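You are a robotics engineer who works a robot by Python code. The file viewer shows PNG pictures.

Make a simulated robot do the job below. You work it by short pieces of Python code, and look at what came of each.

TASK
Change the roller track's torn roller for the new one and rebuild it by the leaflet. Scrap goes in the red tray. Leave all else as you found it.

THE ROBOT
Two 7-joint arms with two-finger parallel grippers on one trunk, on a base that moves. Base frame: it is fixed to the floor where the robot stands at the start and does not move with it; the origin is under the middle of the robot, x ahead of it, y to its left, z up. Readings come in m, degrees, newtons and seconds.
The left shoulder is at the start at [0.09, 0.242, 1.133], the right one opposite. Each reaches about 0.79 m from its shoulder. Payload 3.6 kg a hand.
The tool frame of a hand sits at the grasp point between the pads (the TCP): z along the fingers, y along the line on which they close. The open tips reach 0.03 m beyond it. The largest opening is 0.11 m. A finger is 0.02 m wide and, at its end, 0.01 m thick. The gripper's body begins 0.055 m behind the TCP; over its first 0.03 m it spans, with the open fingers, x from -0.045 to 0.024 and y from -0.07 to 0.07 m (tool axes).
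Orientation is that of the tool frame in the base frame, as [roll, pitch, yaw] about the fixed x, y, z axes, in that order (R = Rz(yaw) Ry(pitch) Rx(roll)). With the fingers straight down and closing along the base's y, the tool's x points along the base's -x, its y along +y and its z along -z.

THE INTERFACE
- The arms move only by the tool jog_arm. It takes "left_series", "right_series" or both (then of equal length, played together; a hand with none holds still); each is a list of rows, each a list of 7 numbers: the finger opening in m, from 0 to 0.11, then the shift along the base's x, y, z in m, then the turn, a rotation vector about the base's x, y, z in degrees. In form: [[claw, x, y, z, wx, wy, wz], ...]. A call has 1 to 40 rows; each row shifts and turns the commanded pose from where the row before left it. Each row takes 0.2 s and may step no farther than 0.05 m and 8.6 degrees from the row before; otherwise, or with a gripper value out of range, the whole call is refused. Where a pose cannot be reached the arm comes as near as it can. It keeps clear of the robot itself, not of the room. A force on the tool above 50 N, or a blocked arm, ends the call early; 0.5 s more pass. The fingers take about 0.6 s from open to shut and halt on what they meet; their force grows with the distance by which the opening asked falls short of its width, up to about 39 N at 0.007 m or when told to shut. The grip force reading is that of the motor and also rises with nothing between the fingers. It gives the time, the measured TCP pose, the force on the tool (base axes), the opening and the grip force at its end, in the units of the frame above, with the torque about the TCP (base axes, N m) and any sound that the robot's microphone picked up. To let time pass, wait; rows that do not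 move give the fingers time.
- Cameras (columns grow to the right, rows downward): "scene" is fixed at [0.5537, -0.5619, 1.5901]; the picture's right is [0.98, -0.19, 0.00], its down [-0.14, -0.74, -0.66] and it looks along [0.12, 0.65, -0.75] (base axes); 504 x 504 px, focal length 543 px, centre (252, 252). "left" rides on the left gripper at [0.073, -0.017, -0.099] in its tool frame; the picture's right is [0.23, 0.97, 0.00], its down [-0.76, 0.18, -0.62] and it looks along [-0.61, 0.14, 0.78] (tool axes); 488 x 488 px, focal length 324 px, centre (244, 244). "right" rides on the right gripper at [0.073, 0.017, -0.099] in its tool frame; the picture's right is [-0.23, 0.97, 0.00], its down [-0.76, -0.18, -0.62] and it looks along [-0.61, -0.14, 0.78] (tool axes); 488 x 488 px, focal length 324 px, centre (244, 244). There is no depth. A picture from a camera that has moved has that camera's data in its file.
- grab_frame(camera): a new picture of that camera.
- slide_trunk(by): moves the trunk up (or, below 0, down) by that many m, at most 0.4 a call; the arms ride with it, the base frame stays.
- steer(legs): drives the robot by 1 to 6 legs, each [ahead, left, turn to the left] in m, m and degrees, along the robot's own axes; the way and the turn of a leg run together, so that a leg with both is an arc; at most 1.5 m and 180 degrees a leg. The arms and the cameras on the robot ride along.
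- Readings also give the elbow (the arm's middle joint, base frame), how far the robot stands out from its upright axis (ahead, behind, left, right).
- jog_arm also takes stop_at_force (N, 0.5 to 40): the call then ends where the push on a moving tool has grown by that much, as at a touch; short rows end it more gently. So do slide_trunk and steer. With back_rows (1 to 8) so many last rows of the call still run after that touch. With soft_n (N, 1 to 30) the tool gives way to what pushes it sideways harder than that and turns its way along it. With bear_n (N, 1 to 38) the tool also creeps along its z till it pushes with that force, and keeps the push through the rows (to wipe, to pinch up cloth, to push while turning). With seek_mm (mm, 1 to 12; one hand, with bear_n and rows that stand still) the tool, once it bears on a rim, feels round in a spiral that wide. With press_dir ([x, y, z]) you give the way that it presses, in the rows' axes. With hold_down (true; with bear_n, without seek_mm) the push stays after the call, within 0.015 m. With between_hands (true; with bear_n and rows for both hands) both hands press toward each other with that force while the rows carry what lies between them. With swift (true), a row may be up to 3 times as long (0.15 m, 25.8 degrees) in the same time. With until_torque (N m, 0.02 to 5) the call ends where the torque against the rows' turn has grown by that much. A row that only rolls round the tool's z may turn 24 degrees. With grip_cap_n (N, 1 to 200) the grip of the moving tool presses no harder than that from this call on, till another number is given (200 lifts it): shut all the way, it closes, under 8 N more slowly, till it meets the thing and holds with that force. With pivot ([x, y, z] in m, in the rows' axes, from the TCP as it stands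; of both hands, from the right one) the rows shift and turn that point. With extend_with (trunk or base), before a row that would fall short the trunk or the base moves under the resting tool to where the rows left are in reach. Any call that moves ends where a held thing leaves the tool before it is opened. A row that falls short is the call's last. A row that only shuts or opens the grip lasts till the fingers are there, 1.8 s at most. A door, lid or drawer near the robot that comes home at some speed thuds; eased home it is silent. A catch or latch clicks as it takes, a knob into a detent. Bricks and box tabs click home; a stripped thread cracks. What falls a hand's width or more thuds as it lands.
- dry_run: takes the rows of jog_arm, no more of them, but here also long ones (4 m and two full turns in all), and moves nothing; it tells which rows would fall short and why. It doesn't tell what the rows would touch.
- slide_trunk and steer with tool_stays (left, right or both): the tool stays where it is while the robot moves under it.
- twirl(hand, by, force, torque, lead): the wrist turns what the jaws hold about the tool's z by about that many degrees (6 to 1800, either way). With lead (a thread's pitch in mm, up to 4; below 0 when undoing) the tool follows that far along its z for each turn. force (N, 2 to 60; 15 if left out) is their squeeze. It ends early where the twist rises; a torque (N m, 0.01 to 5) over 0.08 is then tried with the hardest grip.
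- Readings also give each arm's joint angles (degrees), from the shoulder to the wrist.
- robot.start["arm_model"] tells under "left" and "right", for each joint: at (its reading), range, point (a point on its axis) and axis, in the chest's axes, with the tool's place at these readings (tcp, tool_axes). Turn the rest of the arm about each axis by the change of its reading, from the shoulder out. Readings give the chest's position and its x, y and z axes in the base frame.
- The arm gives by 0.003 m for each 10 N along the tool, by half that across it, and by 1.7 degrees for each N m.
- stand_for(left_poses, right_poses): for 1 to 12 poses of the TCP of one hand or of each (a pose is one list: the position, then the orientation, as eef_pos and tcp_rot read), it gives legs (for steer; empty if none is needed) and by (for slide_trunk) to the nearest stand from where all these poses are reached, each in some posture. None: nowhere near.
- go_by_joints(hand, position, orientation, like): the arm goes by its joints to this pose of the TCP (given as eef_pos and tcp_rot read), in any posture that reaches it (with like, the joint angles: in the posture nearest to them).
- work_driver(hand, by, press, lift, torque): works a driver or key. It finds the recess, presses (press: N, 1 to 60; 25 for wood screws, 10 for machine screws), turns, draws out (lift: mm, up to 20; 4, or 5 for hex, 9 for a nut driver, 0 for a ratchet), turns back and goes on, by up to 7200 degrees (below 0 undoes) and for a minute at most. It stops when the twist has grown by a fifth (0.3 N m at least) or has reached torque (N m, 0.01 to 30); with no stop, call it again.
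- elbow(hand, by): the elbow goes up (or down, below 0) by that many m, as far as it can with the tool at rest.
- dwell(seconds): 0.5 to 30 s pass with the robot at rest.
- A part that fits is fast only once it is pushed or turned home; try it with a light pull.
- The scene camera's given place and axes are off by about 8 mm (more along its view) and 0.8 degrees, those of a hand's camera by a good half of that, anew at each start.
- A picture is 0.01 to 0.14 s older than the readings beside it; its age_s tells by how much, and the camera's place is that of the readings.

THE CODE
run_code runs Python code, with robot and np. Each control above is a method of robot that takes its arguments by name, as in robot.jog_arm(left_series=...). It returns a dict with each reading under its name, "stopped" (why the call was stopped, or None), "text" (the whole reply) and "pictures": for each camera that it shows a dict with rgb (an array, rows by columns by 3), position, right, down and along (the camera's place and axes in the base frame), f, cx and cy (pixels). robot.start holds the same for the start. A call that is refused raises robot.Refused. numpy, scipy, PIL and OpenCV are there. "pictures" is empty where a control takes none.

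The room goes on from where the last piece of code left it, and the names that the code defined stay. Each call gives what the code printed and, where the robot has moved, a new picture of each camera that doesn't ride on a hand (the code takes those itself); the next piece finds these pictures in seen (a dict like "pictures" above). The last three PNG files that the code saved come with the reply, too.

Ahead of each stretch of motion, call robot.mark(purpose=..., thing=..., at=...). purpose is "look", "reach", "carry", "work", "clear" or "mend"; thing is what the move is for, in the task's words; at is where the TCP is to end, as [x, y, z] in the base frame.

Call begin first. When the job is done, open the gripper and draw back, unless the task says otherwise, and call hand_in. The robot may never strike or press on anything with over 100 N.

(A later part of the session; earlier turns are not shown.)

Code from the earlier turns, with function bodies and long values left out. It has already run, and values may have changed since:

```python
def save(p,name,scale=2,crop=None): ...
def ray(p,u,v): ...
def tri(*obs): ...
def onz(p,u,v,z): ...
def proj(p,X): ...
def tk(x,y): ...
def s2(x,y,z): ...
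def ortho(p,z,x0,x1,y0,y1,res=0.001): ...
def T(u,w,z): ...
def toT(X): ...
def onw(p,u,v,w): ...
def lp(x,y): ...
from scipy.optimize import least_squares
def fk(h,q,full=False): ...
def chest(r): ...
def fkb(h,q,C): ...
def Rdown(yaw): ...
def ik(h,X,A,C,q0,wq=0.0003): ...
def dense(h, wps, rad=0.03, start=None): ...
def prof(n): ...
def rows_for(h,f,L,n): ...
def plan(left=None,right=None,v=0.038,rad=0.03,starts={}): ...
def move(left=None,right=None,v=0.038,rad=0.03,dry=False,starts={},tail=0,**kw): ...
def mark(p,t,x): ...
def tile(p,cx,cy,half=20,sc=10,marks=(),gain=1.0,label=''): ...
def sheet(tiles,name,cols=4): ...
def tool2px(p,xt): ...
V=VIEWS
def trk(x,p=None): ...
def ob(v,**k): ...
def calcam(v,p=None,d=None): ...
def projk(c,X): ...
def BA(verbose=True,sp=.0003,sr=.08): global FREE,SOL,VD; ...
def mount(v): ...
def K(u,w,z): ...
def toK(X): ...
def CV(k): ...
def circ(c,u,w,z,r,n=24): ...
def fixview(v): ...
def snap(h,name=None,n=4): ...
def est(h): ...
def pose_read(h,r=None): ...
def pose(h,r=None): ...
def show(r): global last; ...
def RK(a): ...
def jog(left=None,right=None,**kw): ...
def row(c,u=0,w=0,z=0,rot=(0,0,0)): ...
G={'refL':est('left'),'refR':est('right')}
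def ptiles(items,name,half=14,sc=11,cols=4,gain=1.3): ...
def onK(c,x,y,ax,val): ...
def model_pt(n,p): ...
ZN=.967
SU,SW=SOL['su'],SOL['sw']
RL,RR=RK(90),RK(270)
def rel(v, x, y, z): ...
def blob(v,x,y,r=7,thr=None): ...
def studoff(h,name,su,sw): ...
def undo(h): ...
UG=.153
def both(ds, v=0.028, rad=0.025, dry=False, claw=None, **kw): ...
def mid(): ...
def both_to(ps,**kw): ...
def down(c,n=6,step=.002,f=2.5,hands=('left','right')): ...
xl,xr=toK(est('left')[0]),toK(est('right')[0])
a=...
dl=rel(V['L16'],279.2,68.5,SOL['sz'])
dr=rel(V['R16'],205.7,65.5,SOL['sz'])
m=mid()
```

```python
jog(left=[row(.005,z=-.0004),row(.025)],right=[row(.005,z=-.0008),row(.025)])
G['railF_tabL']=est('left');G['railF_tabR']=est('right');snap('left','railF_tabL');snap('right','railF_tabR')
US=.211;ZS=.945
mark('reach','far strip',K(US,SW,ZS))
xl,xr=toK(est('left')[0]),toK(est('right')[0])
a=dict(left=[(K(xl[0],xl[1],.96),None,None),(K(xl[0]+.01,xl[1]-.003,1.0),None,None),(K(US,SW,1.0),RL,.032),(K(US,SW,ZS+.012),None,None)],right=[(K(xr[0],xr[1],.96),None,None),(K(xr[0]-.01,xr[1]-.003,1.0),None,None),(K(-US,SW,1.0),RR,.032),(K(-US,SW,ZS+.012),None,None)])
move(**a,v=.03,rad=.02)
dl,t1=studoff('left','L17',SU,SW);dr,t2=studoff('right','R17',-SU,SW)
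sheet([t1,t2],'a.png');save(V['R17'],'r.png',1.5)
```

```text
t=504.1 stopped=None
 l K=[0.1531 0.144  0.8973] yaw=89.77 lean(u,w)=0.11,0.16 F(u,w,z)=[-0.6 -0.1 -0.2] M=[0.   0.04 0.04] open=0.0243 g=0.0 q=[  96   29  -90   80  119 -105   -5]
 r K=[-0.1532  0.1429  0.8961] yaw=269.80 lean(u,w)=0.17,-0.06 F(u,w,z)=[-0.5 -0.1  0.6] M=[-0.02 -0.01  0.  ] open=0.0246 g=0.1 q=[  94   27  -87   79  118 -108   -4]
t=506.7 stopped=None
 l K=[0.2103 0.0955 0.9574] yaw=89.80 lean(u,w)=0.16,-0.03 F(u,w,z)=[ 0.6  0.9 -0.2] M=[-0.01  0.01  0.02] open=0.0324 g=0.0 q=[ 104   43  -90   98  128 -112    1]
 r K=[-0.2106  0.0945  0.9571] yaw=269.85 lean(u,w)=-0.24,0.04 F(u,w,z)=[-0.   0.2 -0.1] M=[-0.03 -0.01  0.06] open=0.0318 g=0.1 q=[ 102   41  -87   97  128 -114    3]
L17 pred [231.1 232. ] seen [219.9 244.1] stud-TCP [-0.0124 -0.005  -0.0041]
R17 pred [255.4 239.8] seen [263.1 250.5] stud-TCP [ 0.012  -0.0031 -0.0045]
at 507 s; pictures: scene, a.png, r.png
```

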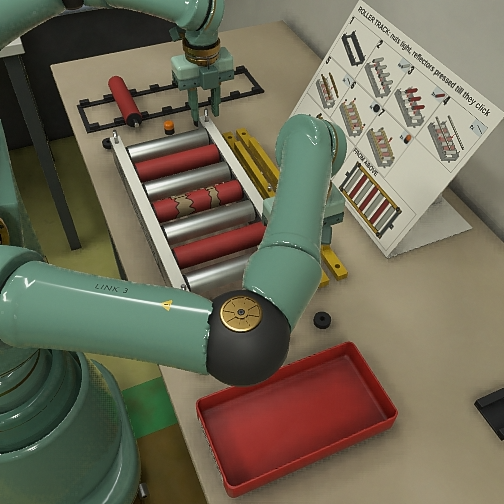

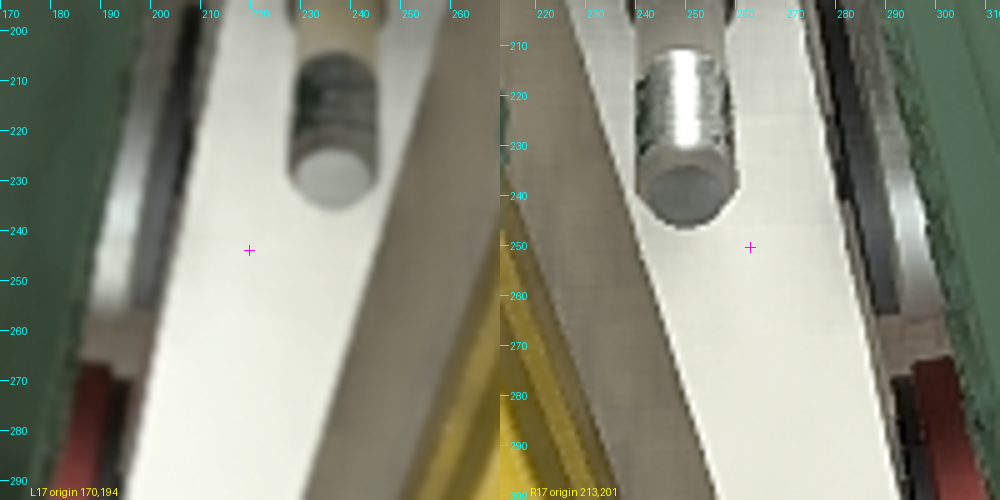

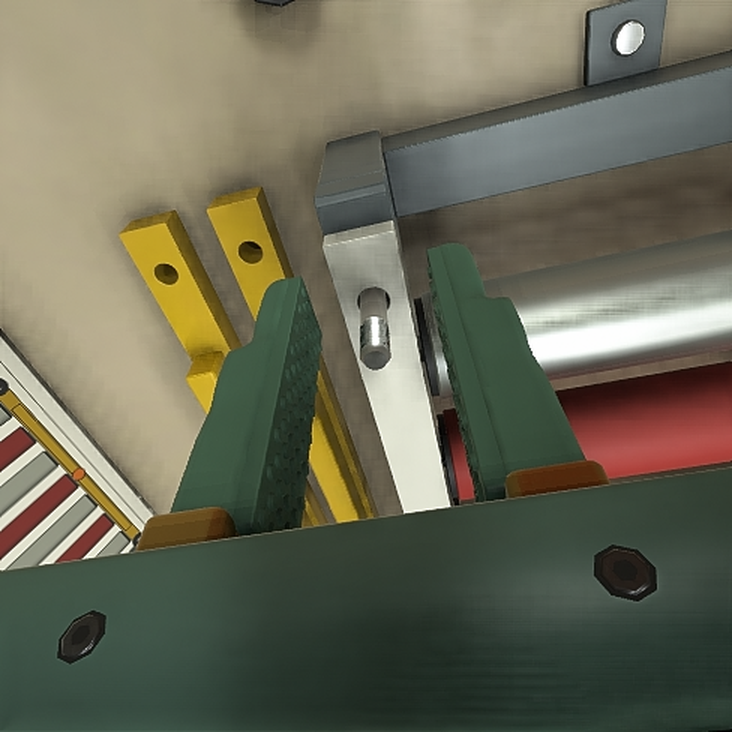

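```python
dl=rel(V['L17'],236.6,229.8,SOL['sz']);dr=rel(V['R17'],249.9,240.3,SOL['sz']);print(dl,dr)
ob('L17',s_FL=(236.6,229.8,.4));ob('R17',s_FR=(249.9,240.3,.4))
c=CV('R17')
sheet([tile(V['R17'],238,150,35,14,[proj(c,model_pt(n,SOL)) for n in ('p_FR_o','p_FR_i','q_FR_o','q_FR_i','f_FR_t')],1.0)],'a.png')
```

```text
[-0.0038  0.0002 -0.0041] [ 0.0061  0.0007 -0.0045]
at 507 s; pictures: a.png
```

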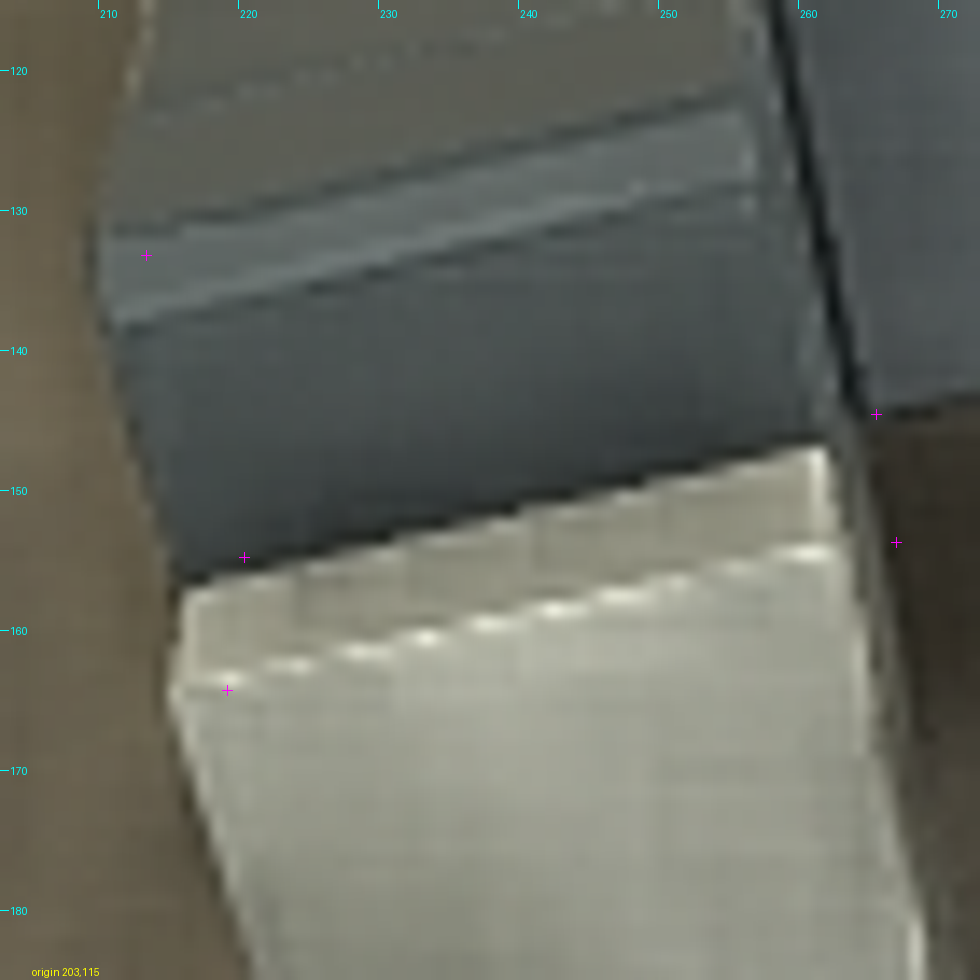

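```python
xl,xr=toK(est('left')[0]),toK(est('right')[0])
jog(left=[row(.03,.0007,dl[1]/2,(ZS-xl[2])/2)]*2,right=[row(.03,0,dr[1]/2,(ZS-xr[2])/2)]*2)
jog(left=[row(.012)],right=[row(.012)])
G['stripF_L']=est('left');G['stripF_R']=est('right');snap('left','stripF_L0');snap('right','stripF_R0')
mark('carry','far strip',K(US,.219,.884))
r=jog(left=[row(.012,z=.0055)]*8,right=[row(.012,z=.0055)]*8,stop_at_force=12)
snap('left','stripF_L1');snap('right','stripF_R1')
sheet([tile(V[k],240,205,60,4) for k in ('stripF_L0','stripF_R0','stripF_L1','stripF_R1')],'a.png',2)
```

```text
t=507.7 stopped=None
 l K=[0.2119 0.0955 0.9451] yaw=89.90 lean(u,w)=0.15,-0.15 F(u,w,z)=[ 0.5  0.6 -0.2] M=[-0.01  0.01  0.02] open=0.0304 g=0.0 q=[ 102   43  -90   98  126 -110    0]
 r K=[-0.2108  0.0953  0.9453] yaw=269.86 lean(u,w)=-0.33,-0.04 F(u,w,z)=[-0.9 -0.3 -0.3] M=[-0.02 -0.01  0.  ] open=0.0296 g=0.0 q=[ 100   41  -87   96  126 -113    2]
t=508.3 stopped=None
 l K=[0.2122 0.0952 0.9453] yaw=89.85 lean(u,w)=0.14,-0.17 F(u,w,z)=[-1.7 -1.1  0.4] M=[-0.01 -0.01 -0.03] open=0.0196 g=30.8 q=[ 102   43  -90   98  126 -110    0]
 r K=[-0.2119  0.0944  0.9453] yaw=269.78 lean(u,w)=-0.24,0.02 F(u,w,z)=[ 0.4  0.7 -0.2] M=[0.   0.   0.01] open=0.0194 g=30.6 q=[ 100   41  -87   97  126 -112    2]
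t=510.6 stopped=None
 l K=[0.2118 0.0944 0.9897] yaw=89.87 lean(u,w)=0.09,-0.16 F(u,w,z)=[ 0.9  1.2 -1.3] M=[0.02 0.1  0.06] open=0.0196 g=31.8 q=[ 108   43  -90   97  134 -115    2]
 r K=[-0.2129  0.0952  0.9892] yaw=269.81 lean(u,w)=-0.19,0.04 F(u,w,z)=[-1.4 -0.7 -0.5] M=[-0.01  0.11  0.  ] open=0.0194 g=31.2 q=[ 106   41  -88   96  133 -117    4]
at 511 s; pictures: scene, a.png
```

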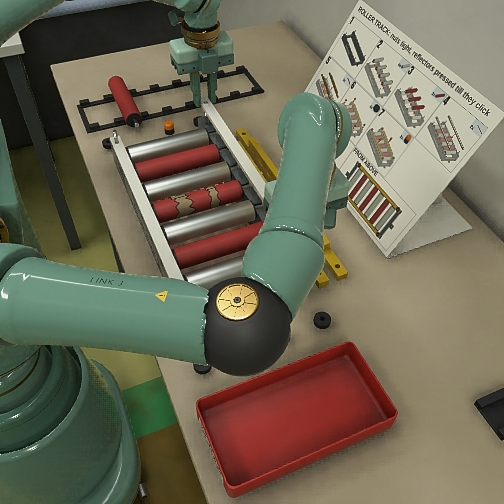

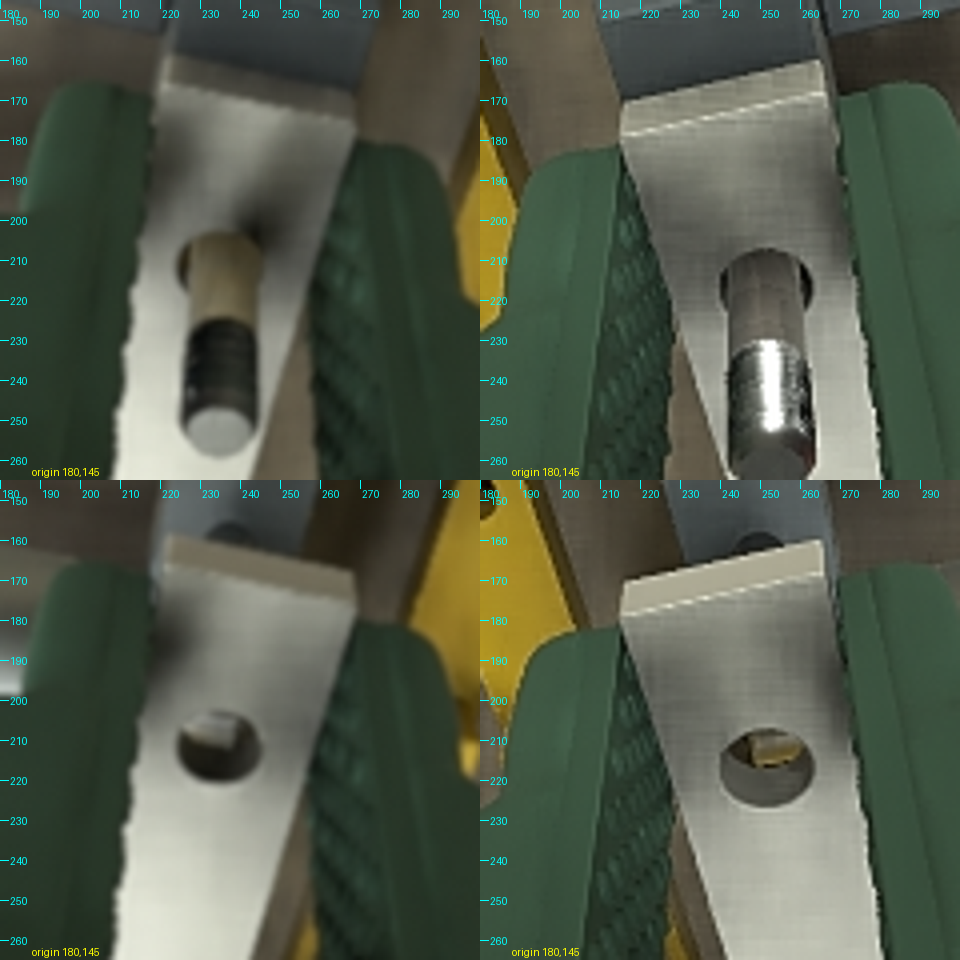

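```python
m=mid()
ps=[(m[0],m[1]+.015,.997),(m[0],.219,.985),(m[0],.219,.891)]
both_to(ps,dry=True);both_to(ps,v=.026,rad=.025)
down(.012,7,.002,3)
save(snap('left'),'l.png',1.5);save(snap('right'),'r.png',1.5)
```

```text
10 every row is in reach
t=513.2 stopped=None
 l K=[0.2129 0.219  0.8906] yaw=89.97 lean(u,w)=0.08,-0.02 F(u,w,z)=[ 0.6  0.4 -0.5] M=[ 0.17  0.09 -0.03] open=0.0196 g=31.2 q=[  94   22  -85   52  117 -107  -27]
 r K=[-0.2117  0.2202  0.8892] yaw=269.97 lean(u,w)=-0.08,0.05 F(u,w,z)=[-0.6  0.5 -1.1] M=[-0.21  0.02  0.17] open=0.0194 g=31.0 q=[  93   20  -82   49  115 -108  -27]
t=514.9 stopped=stopped in row 6 (right hand): the force on the tool changed by as much as was asked; the commanded pose now lies on the row's line, as far along as the tool got
 l K=[0.2128 0.2183 0.8838] yaw=89.91 lean(u,w)=-0.09,-0.15 F(u,w,z)=[ 1.1  0.8 -0.4] M=[-0.03 -0.07 -0.2 ] open=0.0196 g=31.1 q=[  93   22  -84   51  116 -106  -27]
 r K=[-0.212   0.2198  0.8828] yaw=269.90 lean(u,w)=-0.31,-0.03 F(u,w,z)=[-1.4  0.1 -0.8] M=[ 0.   -0.01  0.09] open=0.0194 g=31.4 q=[  93   20  -82   49  114 -107  -27]
 | stopped in row 6 (right hand): the force on the tool changed by as much as was asked; the commanded pose now lies on the row's line, as far along as the tool got
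at 515 s; pictures: scene, l.png, r.png
```

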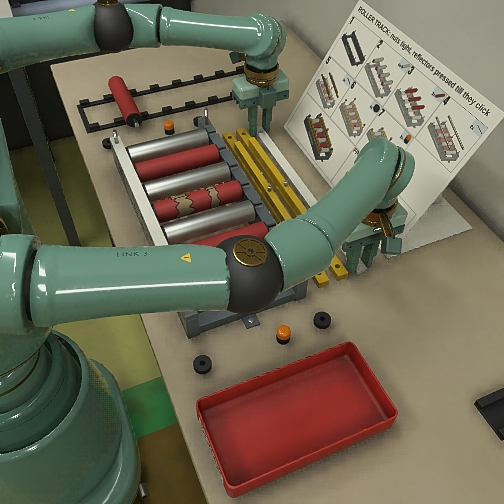

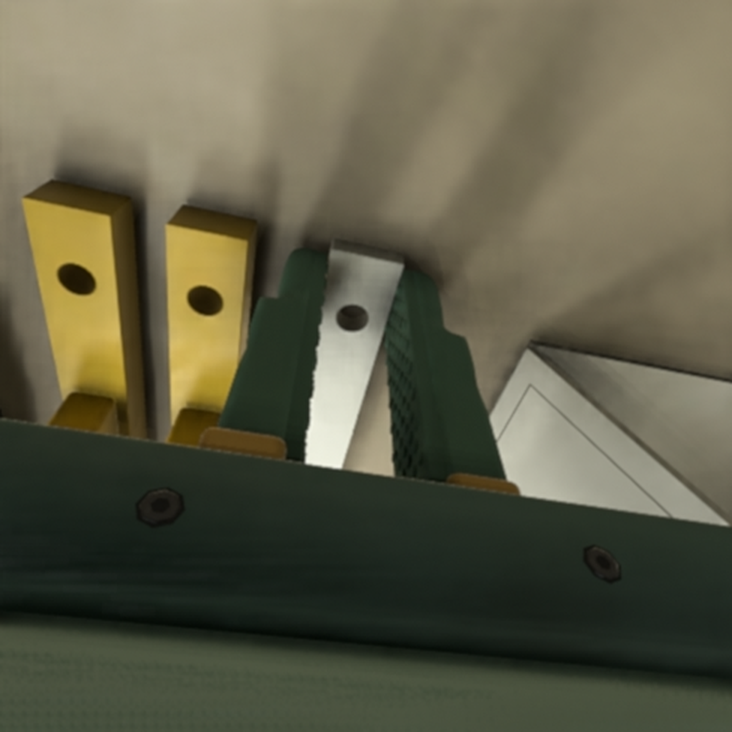

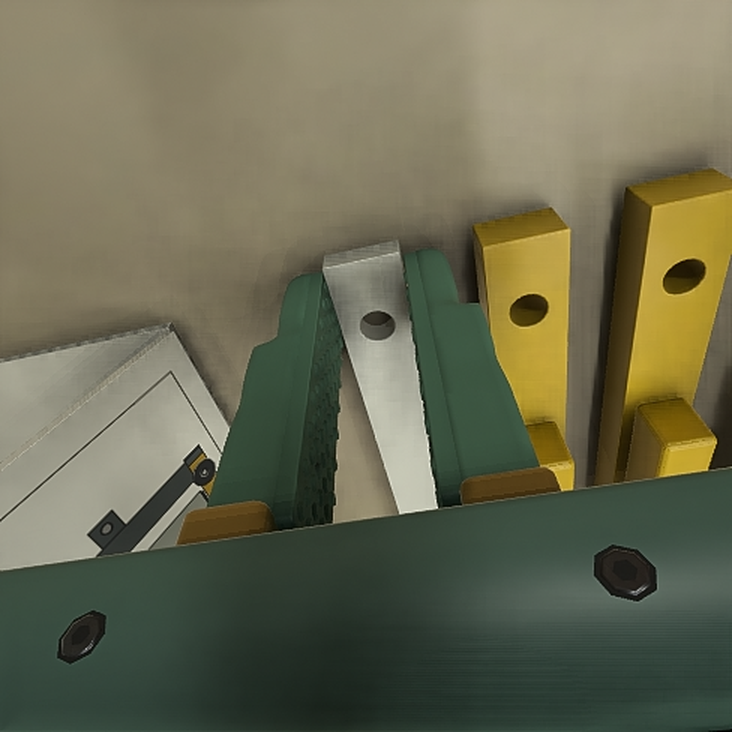

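```python
jog(left=[row(.012,z=-.0005),row(.028)],right=[row(.012,z=-.0003),row(.028)])
G['stripF_tabL']=est('left');G['stripF_tabR']=est('right');snap('left','stripF_tabL');snap('right','stripF_tabR')
mark('reach','near strip',K(US,-SW,ZS))
xl,xr=toK(est('left')[0]),toK(est('right')[0])
a=dict(left=[(K(xl[0],xl[1],1.005),None,None),(K(US,-SW,1.005),RL,.032),(K(US,-SW,ZS+.012),None,None)],right=[(K(xr[0],xr[1],1.005),None,None),(K(-US,-SW,1.005),RR,.032),(K(-US,-SW,ZS+.012),None,None)])
move(**a,v=.036,rad=.03)
snap('left','L18');snap('right','R18')
sheet([tile(V['L18'],238,215,40,8),tile(V['R18'],250,222,40,8)],'a.png')
```

```text
t=515.8 stopped=None
 l K=[0.2126 0.2182 0.8833] yaw=89.90 lean(u,w)=-0.09,-0.17 F(u,w,z)=[-0.7  0.3 -0.3] M=[-0.02 -0.03 -0.05] open=0.0287 g=0.2 q=[  93   22  -84   51  116 -106  -27]
 r K=[-0.2114  0.2199  0.8819] yaw=270.01 lean(u,w)=-0.15,0.11 F(u,w,z)=[-1.1 -1.2  0.3] M=[ 0.02 -0.02  0.  ] open=0.0285 g=0.1 q=[  92   20  -82   49  114 -107  -27]
t=519.5 stopped=None
 l K=[ 0.2122 -0.0934  0.9578] yaw=90.11 lean(u,w)=0.28,0.42 F(u,w,z)=[-0.1  0.7 -0.2] M=[-0.04  0.01  0.01] open=0.0320 g=0.0 q=[ 107   60  -92  142  129 -109   28]
 r K=[-0.2125 -0.0949  0.9567] yaw=270.02 lean(u,w)=0.12,0.00 F(u,w,z)=[-0.2  0.6  0.4] M=[0.01 0.   0.02] open=0.0315 g=0.0 q=[ 105   58  -90  141  129 -110   29]
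at 520 s; pictures: scene, a.png
```

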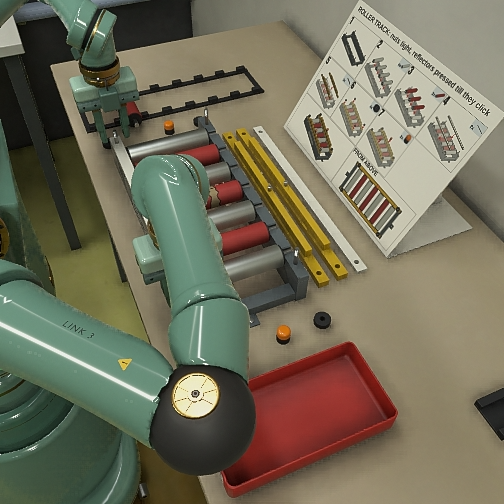

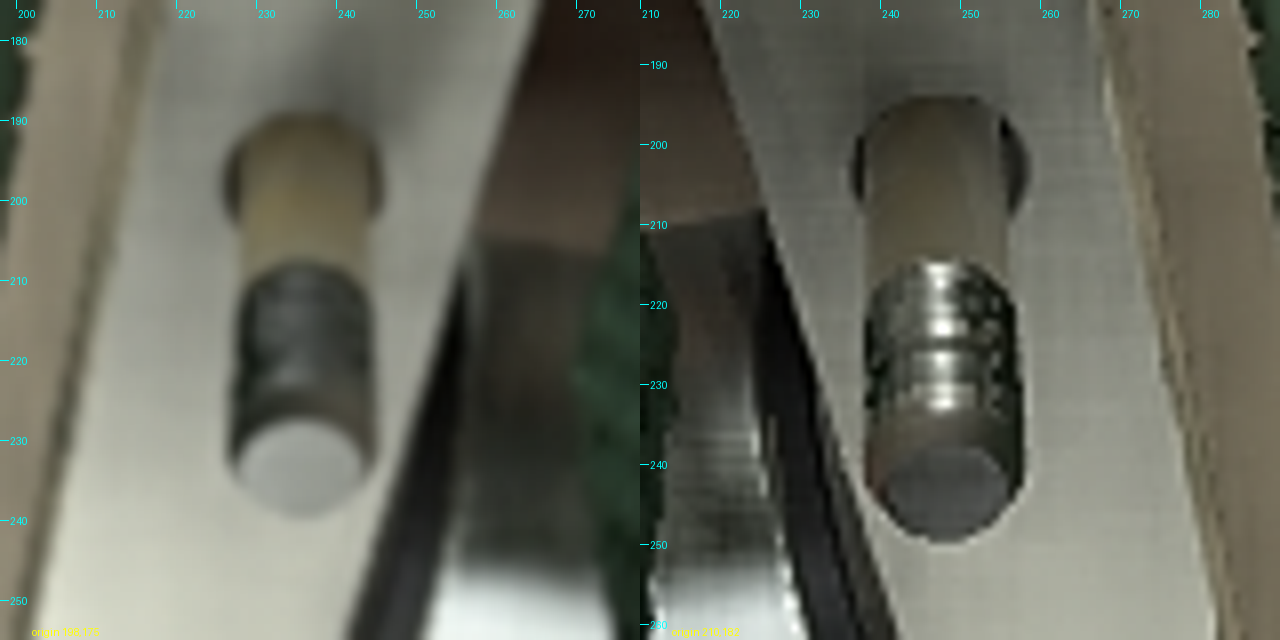

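```python
dl=rel(V['L18'],235.6,233.3,SOL['sz']);dr=rel(V['R18'],248.1,243.6,SOL['sz']);print(dl,dr)
ob('L18',s_NL=(235.6,233.3,.4));ob('R18',s_NR=(248.1,243.6,.4))
xl,xr=toK(est('left')[0]),toK(est('right')[0])
jog(left=[row(.03,0,dl[1]/2,(ZS-xl[2])/2)]*2+[row(.03),row(.012)],right=[row(.03,0,dr[1]/2,(ZS-xr[2])/2)]*2+[row(.03),row(.012)])
G['stripN_L']=est('left');G['stripN_R']=est('right');snap('left','stripN_L0');snap('right','stripN_R0')
mark('carry','near strip',K(US,.219,.892))
r=jog(left=[row(.012,z=.0055)]*8,right=[row(.012,z=.0055)]*8,stop_at_force=12)
snap('left','stripN_L1');snap('right','stripN_R1')
sheet([tile(V[k],240,205,60,4) for k in ('stripN_L0','stripN_R0','stripN_L1','stripN_R1')],'a.png',2)
```

```text
[-0.0065  0.0004 -0.0054] [ 0.0071  0.0017 -0.0041]
t=521.1 stopped=None
 l K=[ 0.2115 -0.0939  0.9443] yaw=90.01 lean(u,w)=0.21,0.35 F(u,w,z)=[-1.7 -0.7  1. ] M=[ 0.01 -0.07  0.03] open=0.0197 g=39.0 q=[ 104   60  -92  142  126 -108   28]
 r K=[-0.2115 -0.0929  0.9461] yaw=269.93 lean(u,w)=0.14,-0.11 F(u,w,z)=[ 0.3 -0.2  0. ] M=[-0.03  0.09  0.12] open=0.0191 g=38.4 q=[ 103   58  -90  141  127 -109   28]
t=523.4 stopped=None
 l K=[ 0.2106 -0.0942  0.9877] yaw=90.08 lean(u,w)=0.20,0.33 F(u,w,z)=[ 0.4 -0.6 -1. ] M=[0.03 0.1  0.05] open=0.0197 g=38.7 q=[ 112   60  -90  141  137 -112   29]
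 r K=[-0.2117 -0.0928  0.9896] yaw=269.91 lean(u,w)=0.05,-0.11 F(u,w,z)=[-1.2 -0.2 -0.5] M=[-0.03 -0.14 -0.05] open=0.0191 g=39.1 q=[ 111   57  -89  140  138 -113   29]
at 523 s; pictures: scene, a.png
```

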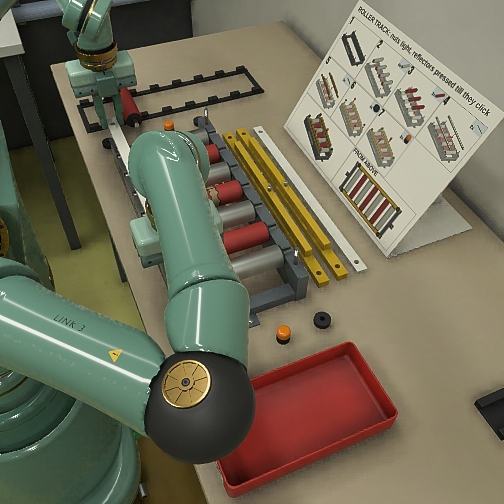

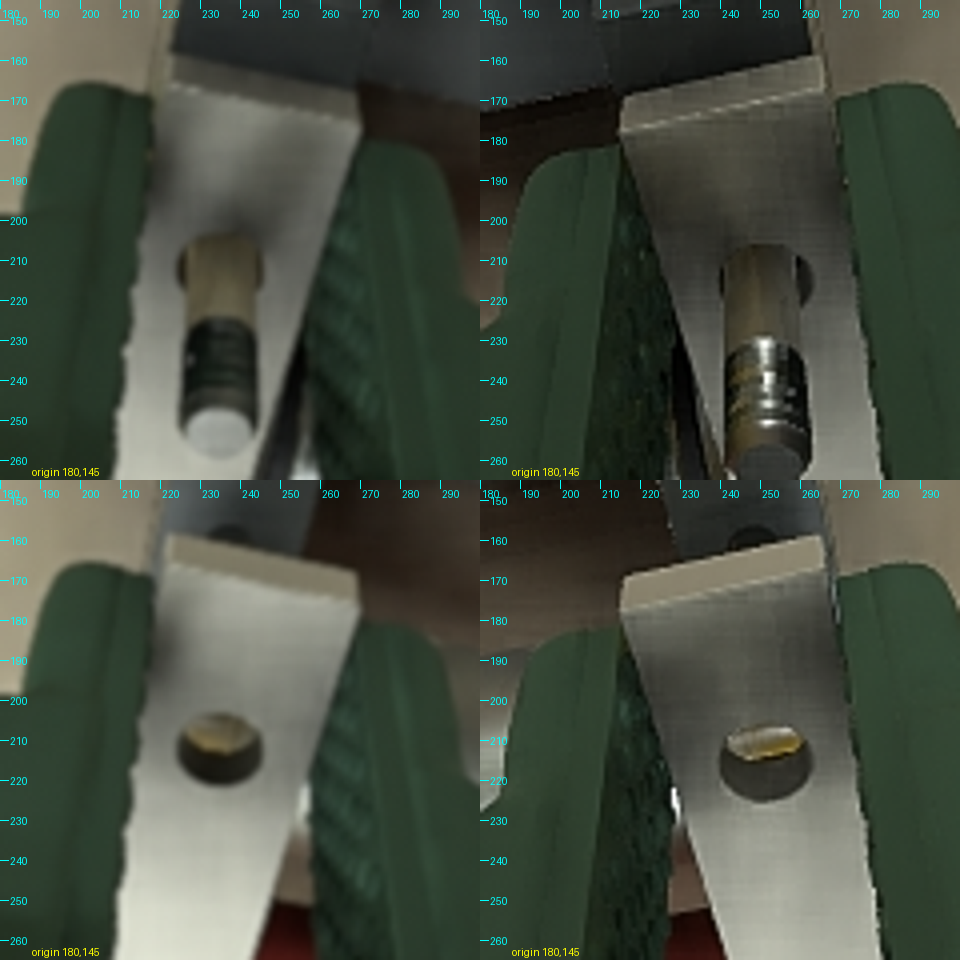

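```python
m=mid()
ps=[(m[0],m[1]+.015,1.005),(m[0],.219,1.005),(m[0],.219,.899)]
both_to(ps,v=.03,rad=.03)
snap('left','L19');snap('right','R19')
sheet([tile(V[k],240,195,60,5) for k in ('L19','R19')],'a.png',2)
```

```text
t=527.2 stopped=None
 l K=[0.211  0.2198 0.8985] yaw=89.79 lean(u,w)=0.09,0.31 F(u,w,z)=[-0.3 -0.3 -1.1] M=[-0.22 -0.13 -0.12] open=0.0197 g=38.6 q=[  94   22  -82   52  116 -109  -26]
 r K=[-0.2119  0.2219  0.8991] yaw=270.08 lean(u,w)=0.13,-0.06 F(u,w,z)=[-1.8  0.4 -1.1] M=[0.17 0.02 0.08] open=0.0191 g=38.6 q=[  94   20  -81   49  116 -110  -26]
at 527 s; pictures: scene, a.png
```

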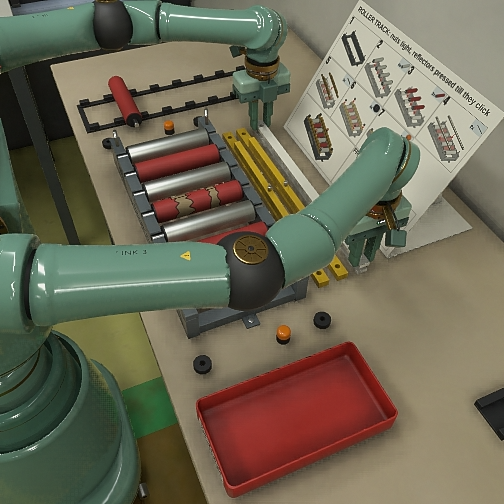

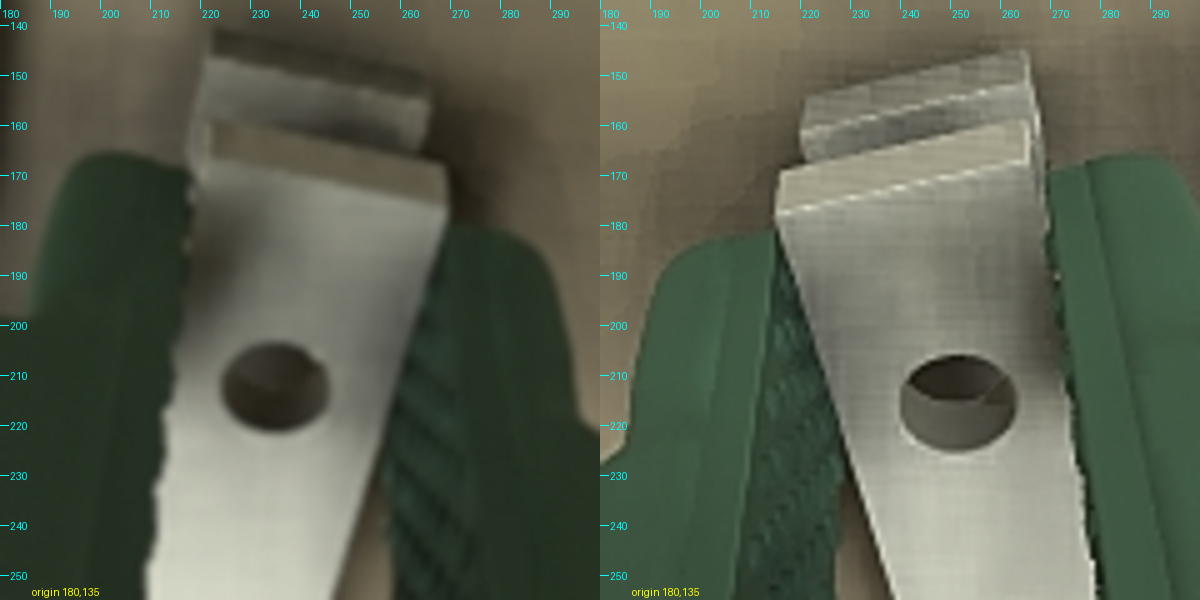

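```python
jog(left=[row(.012,0,-.0008,-.002)]+[row(.012,z=-.002)]*6,right=[row(.012,0,-.0012,-.002)]+[row(.012,z=-.002)]*6,stop_at_force=3)
jog(left=[row(.012,z=-.0004),row(.029)],right=[row(.012,z=-.0004),row(.029)])
G['stripN_tabL']=est('left');G['stripN_tabR']=est('right');snap('left','stripN_tabL');snap('right','stripN_tabR')
def cylfit(items,x0,axis):
    # silhouette points -> axis place and radius; axis 1: along w (fit u,z), axis 0: along u (fit w,z)
    def res(x):
        r=[]
        for k,pts in items:
            c=CV(k)
            for p in pts:
                o,d=ray(c,*p);a=toK(o);b=(toK(o+100*d)-a)/100;i=0 if axis==1 else 1
                n=np.array([-b[2],b[i]]);n/=np.linalg.norm(n);r.append(abs(n@(np.array(x[:2])-a[[i,2]]))-x[2])
        return r
    s=least_squares(res,x0);return s.x.round(4),np.round(s.fun,4)
h2=lambda L:[(x/2,y/2) for x,y in L]
print('torn',cylfit([('R3',h2([(100,307),(350,250),(200,430),(420,385)])),('L3',h2([(100,134),(400,200),(100,288),(300,330)])),('R1',h2([(360,463),(480,440),(360,530),(490,510)]))],[0,.911,.02],1))
print('new',cylfit([('L1',h2([(640,167),(900,232),(640,275),(880,328)])),('L6',h2([(251,50),(250,110)])),('L0',h2([(850,413),(950,413),(850,485),(950,485)]))],[-.033,.885,.02],0))
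```

```text
t=529.0 stopped=stopped in row 7 (right hand): the force on the tool changed by as much as was asked; the commanded pose now lies on the row's line, as far along as the tool got
 l K=[0.2109 0.218  0.8897] yaw=89.90 lean(u,w)=0.03,0.22 F(u,w,z)=[1.4 0.1 2.3] M=[ 0.2  -0.06 -0.21] open=0.0197 g=39.1 q=[  93   22  -82   52  115 -108  -26]
 r K=[-0.2118  0.2188  0.8911] yaw=269.96 lean(u,w)=0.13,-0.11 F(u,w,z)=[-0.5  0.6  0.2] M=[-0.24 -0.    0.03] open=0.0191 g=39.0 q=[  93   20  -81   50  115 -109  -26]
 | stopped in row 7 (right hand): the force on the tool changed by as much as was asked; the commanded pose now lies on the row's line, as far along as the tool got
t=529.7 stopped=None
 l K=[0.2118 0.2178 0.8896] yaw=89.85 lean(u,w)=0.04,0.23 F(u,w,z)=[0.3 0.6 0.2] M=[ 0.01  0.02 -0.03] open=0.0294 g=0.2 q=[  93   22  -82   52  115 -108  -26]
 r K=[-0.2118  0.2194  0.8915] yaw=269.96 lean(u,w)=0.11,-0.11 F(u,w,z)=[-0.2  0.2 -0.2] M=[0.02 0.01 0.02] open=0.0293 g=0.0 q=[  93   20  -81   50  115 -109  -26]
torn (array([0.0002, 0.9092, 0.0187]), array([ 0.0008, -0.0001,  0.0003,  0.0006, -0.0005,  0.0011,  0.0003,  0.0003, -0.0003, -0.0008, -0.0018,  0.0002]))
new (array([-0.0322,  0.8799,  0.0189]), array([ 0.0004,  0.0011,  0.0003, -0.0008,  0.0005,  0.0004, -0.0008, -0.0009, -0.0003, -0.0001]))
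at 530 s; pictures: scene
```

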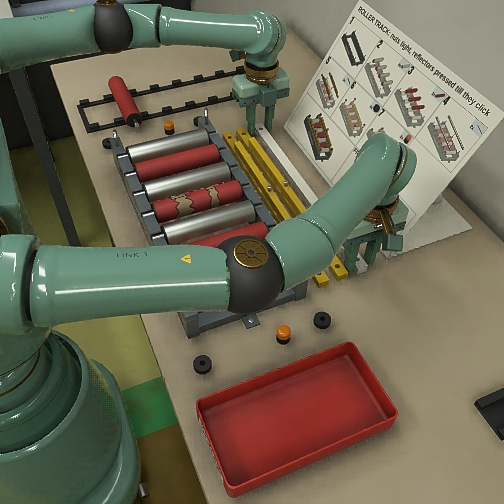

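```python
xl,xr=toK(est('left')[0]),toK(est('right')[0])
mark('reach','torn roller',K(0,0,.936))
a=dict(left=[(K(xl[0],xl[1],.96),None,None),(K(.27,.16,.995),None,None),(K(.41,-.032,.985),RL,.056),(K(.41,-.032,.95),None,None)],
       right=[(K(xr[0],xr[1],.96),None,None),(K(-.19,.19,1.01),RK(260),None),(K(0,0,1.01),RK(180),.047),(K(0,0,.975),None,None)])
move(**a,dry=True);move(**a)
save(snap('left','L20'),'l.png');save(snap('right','R20'),'r.png')
```

```text
17 every row is in reach
t=533.8 stopped=None
 l K=[ 0.4089 -0.0305  0.9493] yaw=90.15 lean(u,w)=-0.22,-0.05 F(u,w,z)=[ 0.3 -0.2  0. ] M=[ 0.   -0.01 -0.02] open=0.0565 g=0.1 q=[  95   85  -82  119  127 -112  -19]
 r K=[ 0.0004 -0.0013  0.9744] yaw=179.97 lean(u,w)=-0.20,-0.30 F(u,w,z)=[ 0.3 -0.1  0.6] M=[ 0.01  0.01 -0.01] open=0.0470 g=0.1 q=[ 122   10 -106  101  134  -89  111]
at 534 s; pictures: scene, l.png, r.png
```

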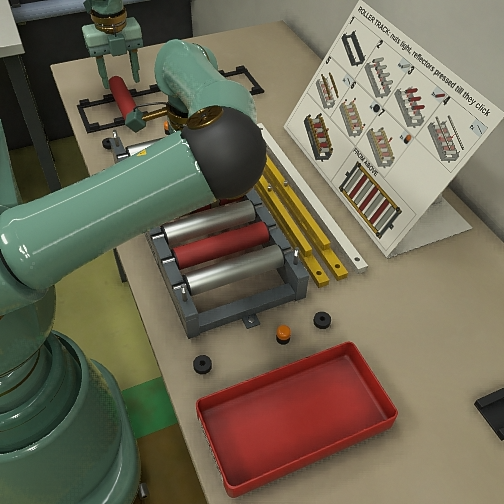

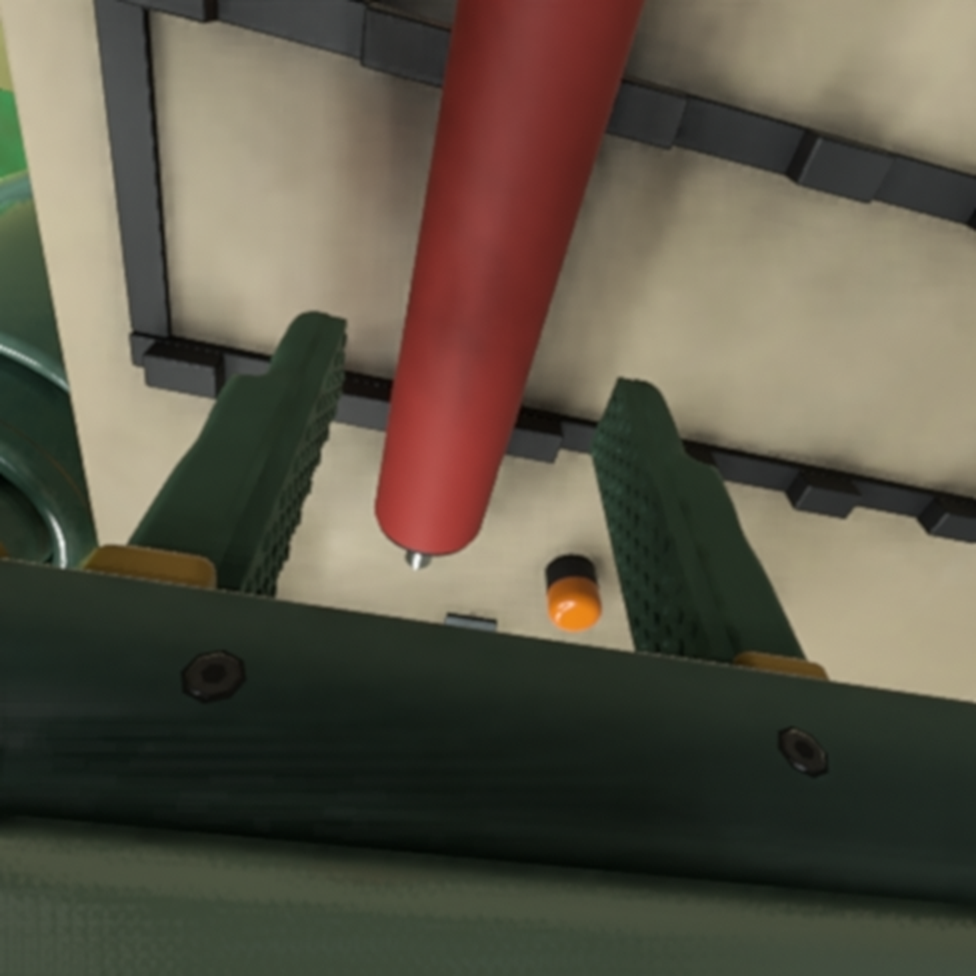

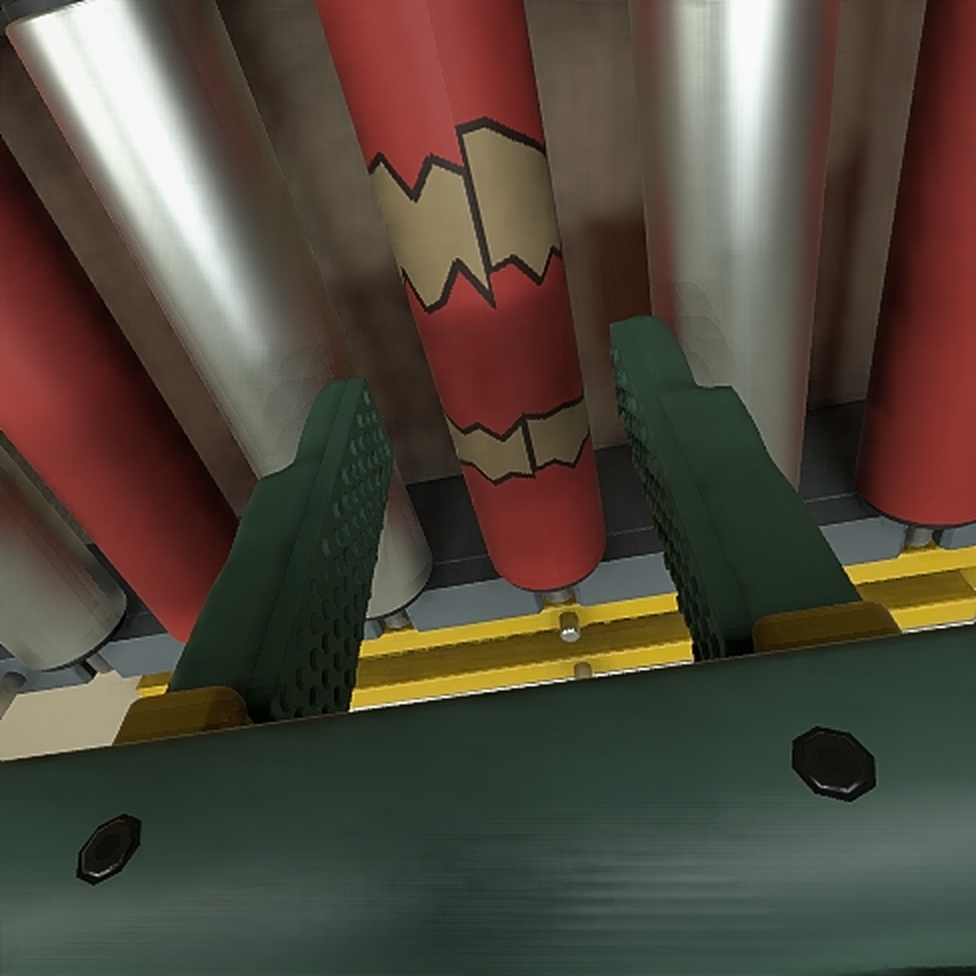

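```python
def rededges(v,rows,xc):
    im=v['rgb'].astype(float);red=(im[...,0]-im[...,1])/(im.sum(2)+1)
    out=[]
    for y in rows:
        x=int(xc(y));l=red[y];t=.14
        if l[x]<t: continue
        i=x
        while l[i]>t:i-=1
        j=x
        while l[j]>t:j+=1
        tl=(l[i+4]+l[i-4])/2;tr=(l[j-4]+l[j+4])/2
        i=next((k for k in range(i+4,i-5,-1) if l[k]<tl),i);j=next((k for k in range(j-4,j+5) if l[k]<tr),j)
        out.append((y+.5,i+.5+(tl-l[i])/(l[i+1]-l[i]),j+.5-(tr-l[j])/(l[j-1]-l[j])))
    return np.array(out)
def axisfit(v,E,z=None,R=.019):
    # roller axis in the TOOL frame: y = y0 + a*x, z = z0 + b*x
    c=calcam(v);A=v['A'];rays=[]
    for y,a,b in E:
        for x in (a,b):
            o,d=ray(c,x,y);rays.append((A.T@(o-v['tcp']),A.T@d))
    def res(p):
        P0=np.array([0,p[0],p[1]]);D=np.array([1,p[2],p[3]]);D/=np.linalg.norm(D);r=[]
        for o,d in rays:
            n=np.cross(D,d);n/=np.linalg.norm(n);r.append(abs(n@(P0-o))-p[4])
        return np.r_[np.array(r)/.0003,(p[4]-R)/.0001,p[3]/.02]
    s=least_squares(res,[0,z or .03,0,0,R],loss='soft_l1');p=s.x
    print('y0 %.4f z0 %.4f yaw %.2f pitch %.2f R %.4f rms %.2f'%(p[0],p[1],np.degrees(p[2]),np.degrees(p[3]),p[4],np.sqrt(np.mean(s.fun**2))));return p
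EL=rededges(V['L20'],list(range(5,245,8)),lambda y:272-y*.23);pl=axisfit(V['L20'],EL,.07)
ER=rededges(V['R20'],list(range(5,55,6))+list(range(162,196,6))+list(range(248,272,5)),lambda y:212+y*.23);pr=axisfit(V['R20'],ER,.065)
c=CV('L1');save(V['L1'],'a.png',5,(255,60,488,190))
print(onK(c,303,81,2,.88),onK(c,293,129,2,.88))
```

```text
y0 0.0002 z0 0.0740 yaw -0.03 pitch -1.22 R 0.0190 rms 1.67
y0 0.0003 z0 0.0629 yaw 0.08 pitch 1.04 R 0.0190 rms 0.47
[ 0.3295 -0.0505  0.88  ] [ 0.3336 -0.014   0.88  ]
at 534 s; pictures: a.png
```

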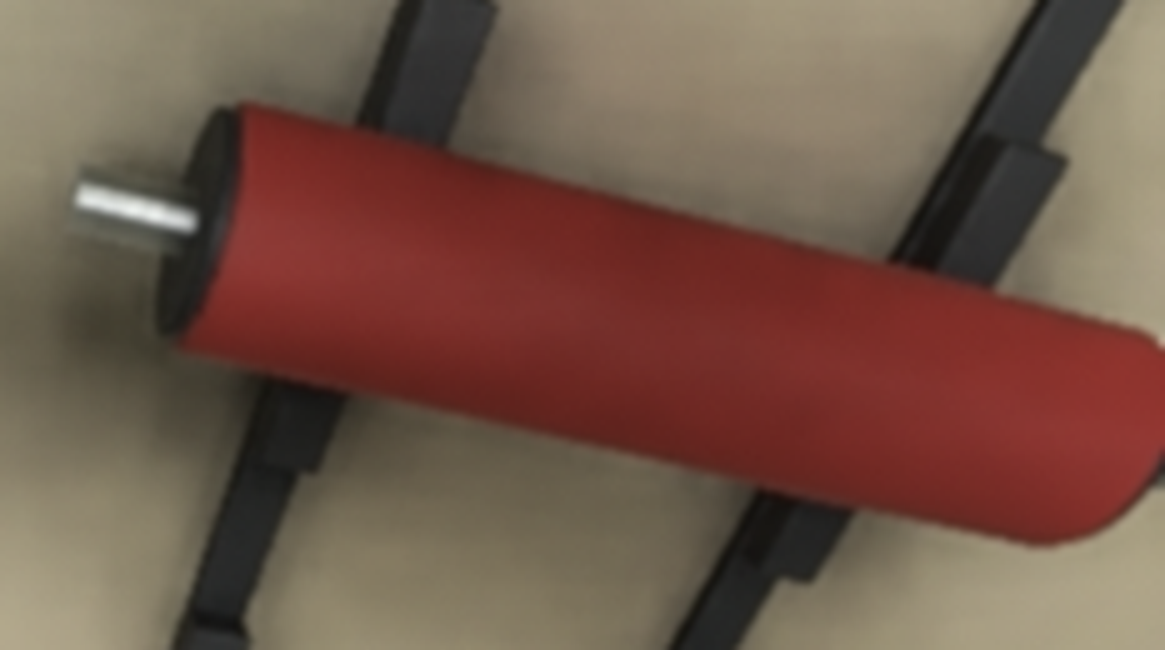

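```python
def ontool(v,x,y,ax,val):
    c=calcam(v);A=v['A'];o,d=ray(c,x,y);o=A.T@(o-v['tcp']);d=A.T@d;return (o+d*(val-o[ax])/d[ax]).round(4)
for p in [(611,324),(655,317),(672,335),(694,386),(731,387),(752,430),(790,490),(858,600)]: print(p,ontool(V['R20'],p[0]/2,p[1]/2,0,.0096))
```

```text
(611, 324) [0.0096 0.0247 0.0257]
(655, 317) [0.0096 0.0328 0.0247]
(672, 335) [0.0096 0.034  0.0165]
(694, 386) [ 0.0096  0.0334 -0.0012]
(731, 387) [ 0.0096  0.0383 -0.0035]
(752, 430) [ 0.0096  0.0377 -0.015 ]
(790, 490) [ 0.0096  0.038  -0.0283]
(858, 600) [ 0.0096  0.0382 -0.046 ]
at 534 s; pictures: none, as the robot has not moved
```

```python
xl,xr=toK(est('left')[0]),toK(est('right')[0])
mark('reach','torn roller and new roller',K(0,0,.9305))
move(left=[(K(.41,xl[1],.900),RL,.052)],right=[(K(xr[0],0,.9305),RK(180),.047)],v=.015)
jog(left=[row(.03)],right=[row(.03)])
G['torn']=est('right');G['new']=est('left')
save(snap('left','L21'),'l.png',1.5);save(snap('right','R21'),'r.png',1.5)
```

```text
t=535.5 stopped=None
 l K=[ 0.4103 -0.0312  0.9   ] yaw=90.07 lean(u,w)=0.16,-0.14 F(u,w,z)=[-0.6 -1.   0.2] M=[-0.    0.01 -0.02] open=0.0525 g=0.0 q=[  89   85  -84  118  117 -102  -24]
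 r K=[ 0.0004 -0.0004  0.9313] yaw=180.07 lean(u,w)=-0.01,0.34 F(u,w,z)=[-0.4 -0.1  0.7] M=[ 0.   -0.01 -0.02] open=0.0470 g=0.0 q=[ 117   10 -109  102  127  -85  112]
t=536.4 stopped=None
 l K=[ 0.4102 -0.0313  0.9001] yaw=90.06 lean(u,w)=0.15,-0.20 F(u,w,z)=[-0.8 -0.7  1.4] M=[-0.01  0.05 -0.02] open=0.0371 g=38.9 q=[  89   85  -84  118  117 -102  -24]
 r K=[-0.0002  0.001   0.9304] yaw=180.10 lean(u,w)=0.00,0.26 F(u,w,z)=[ 0.3  0.9 -0.8] M=[-0.04 -0.01  0.03] open=0.0372 g=39.1 q=[ 117   10 -109  102  127  -85  112]
at 536 s; pictures: scene, l.png, r.png
```

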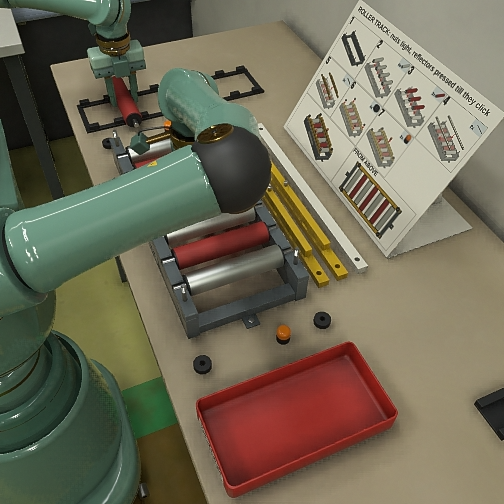

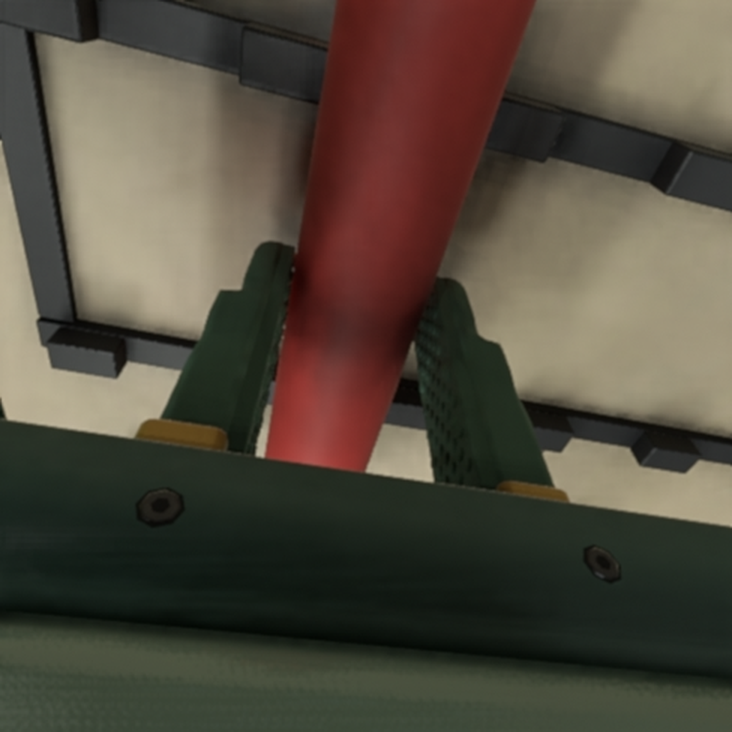

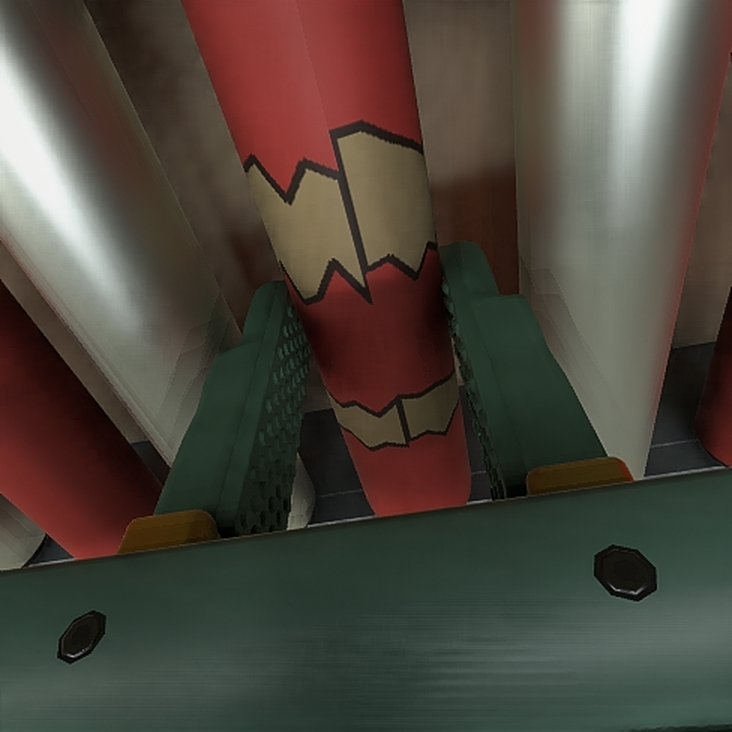

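```python
mark('carry','torn roller',K(-.42,-.01,.905))
jog(left=[row(.03,z=.005)]*4,right=[row(.03,z=.005)]*4,stop_at_force=12)
sheet([tile(V['L20'],214,268,30,8),tile(V['R20'],276,285,30,8),tile(V['L6'],65,80,60,4)],'a.png')
```

```text
t=537.7 stopped=None
 l K=[ 0.4106 -0.0311  0.9209] yaw=90.09 lean(u,w)=0.13,-0.14 F(u,w,z)=[-1.5  0.3 -2.8] M=[-0.01  0.01  0.02] open=0.0371 g=38.5 q=[  91   85  -83  119  121 -106  -22]
 r K=[-0.0001 -0.0001  0.9517] yaw=180.04 lean(u,w)=-0.12,0.24 F(u,w,z)=[ 0.2  0.4 -2.3] M=[ 0.    0.04 -0.01] open=0.0372 g=38.8 q=[ 119   10 -108  102  130  -87  112]
at 538 s; pictures: scene, a.png
```

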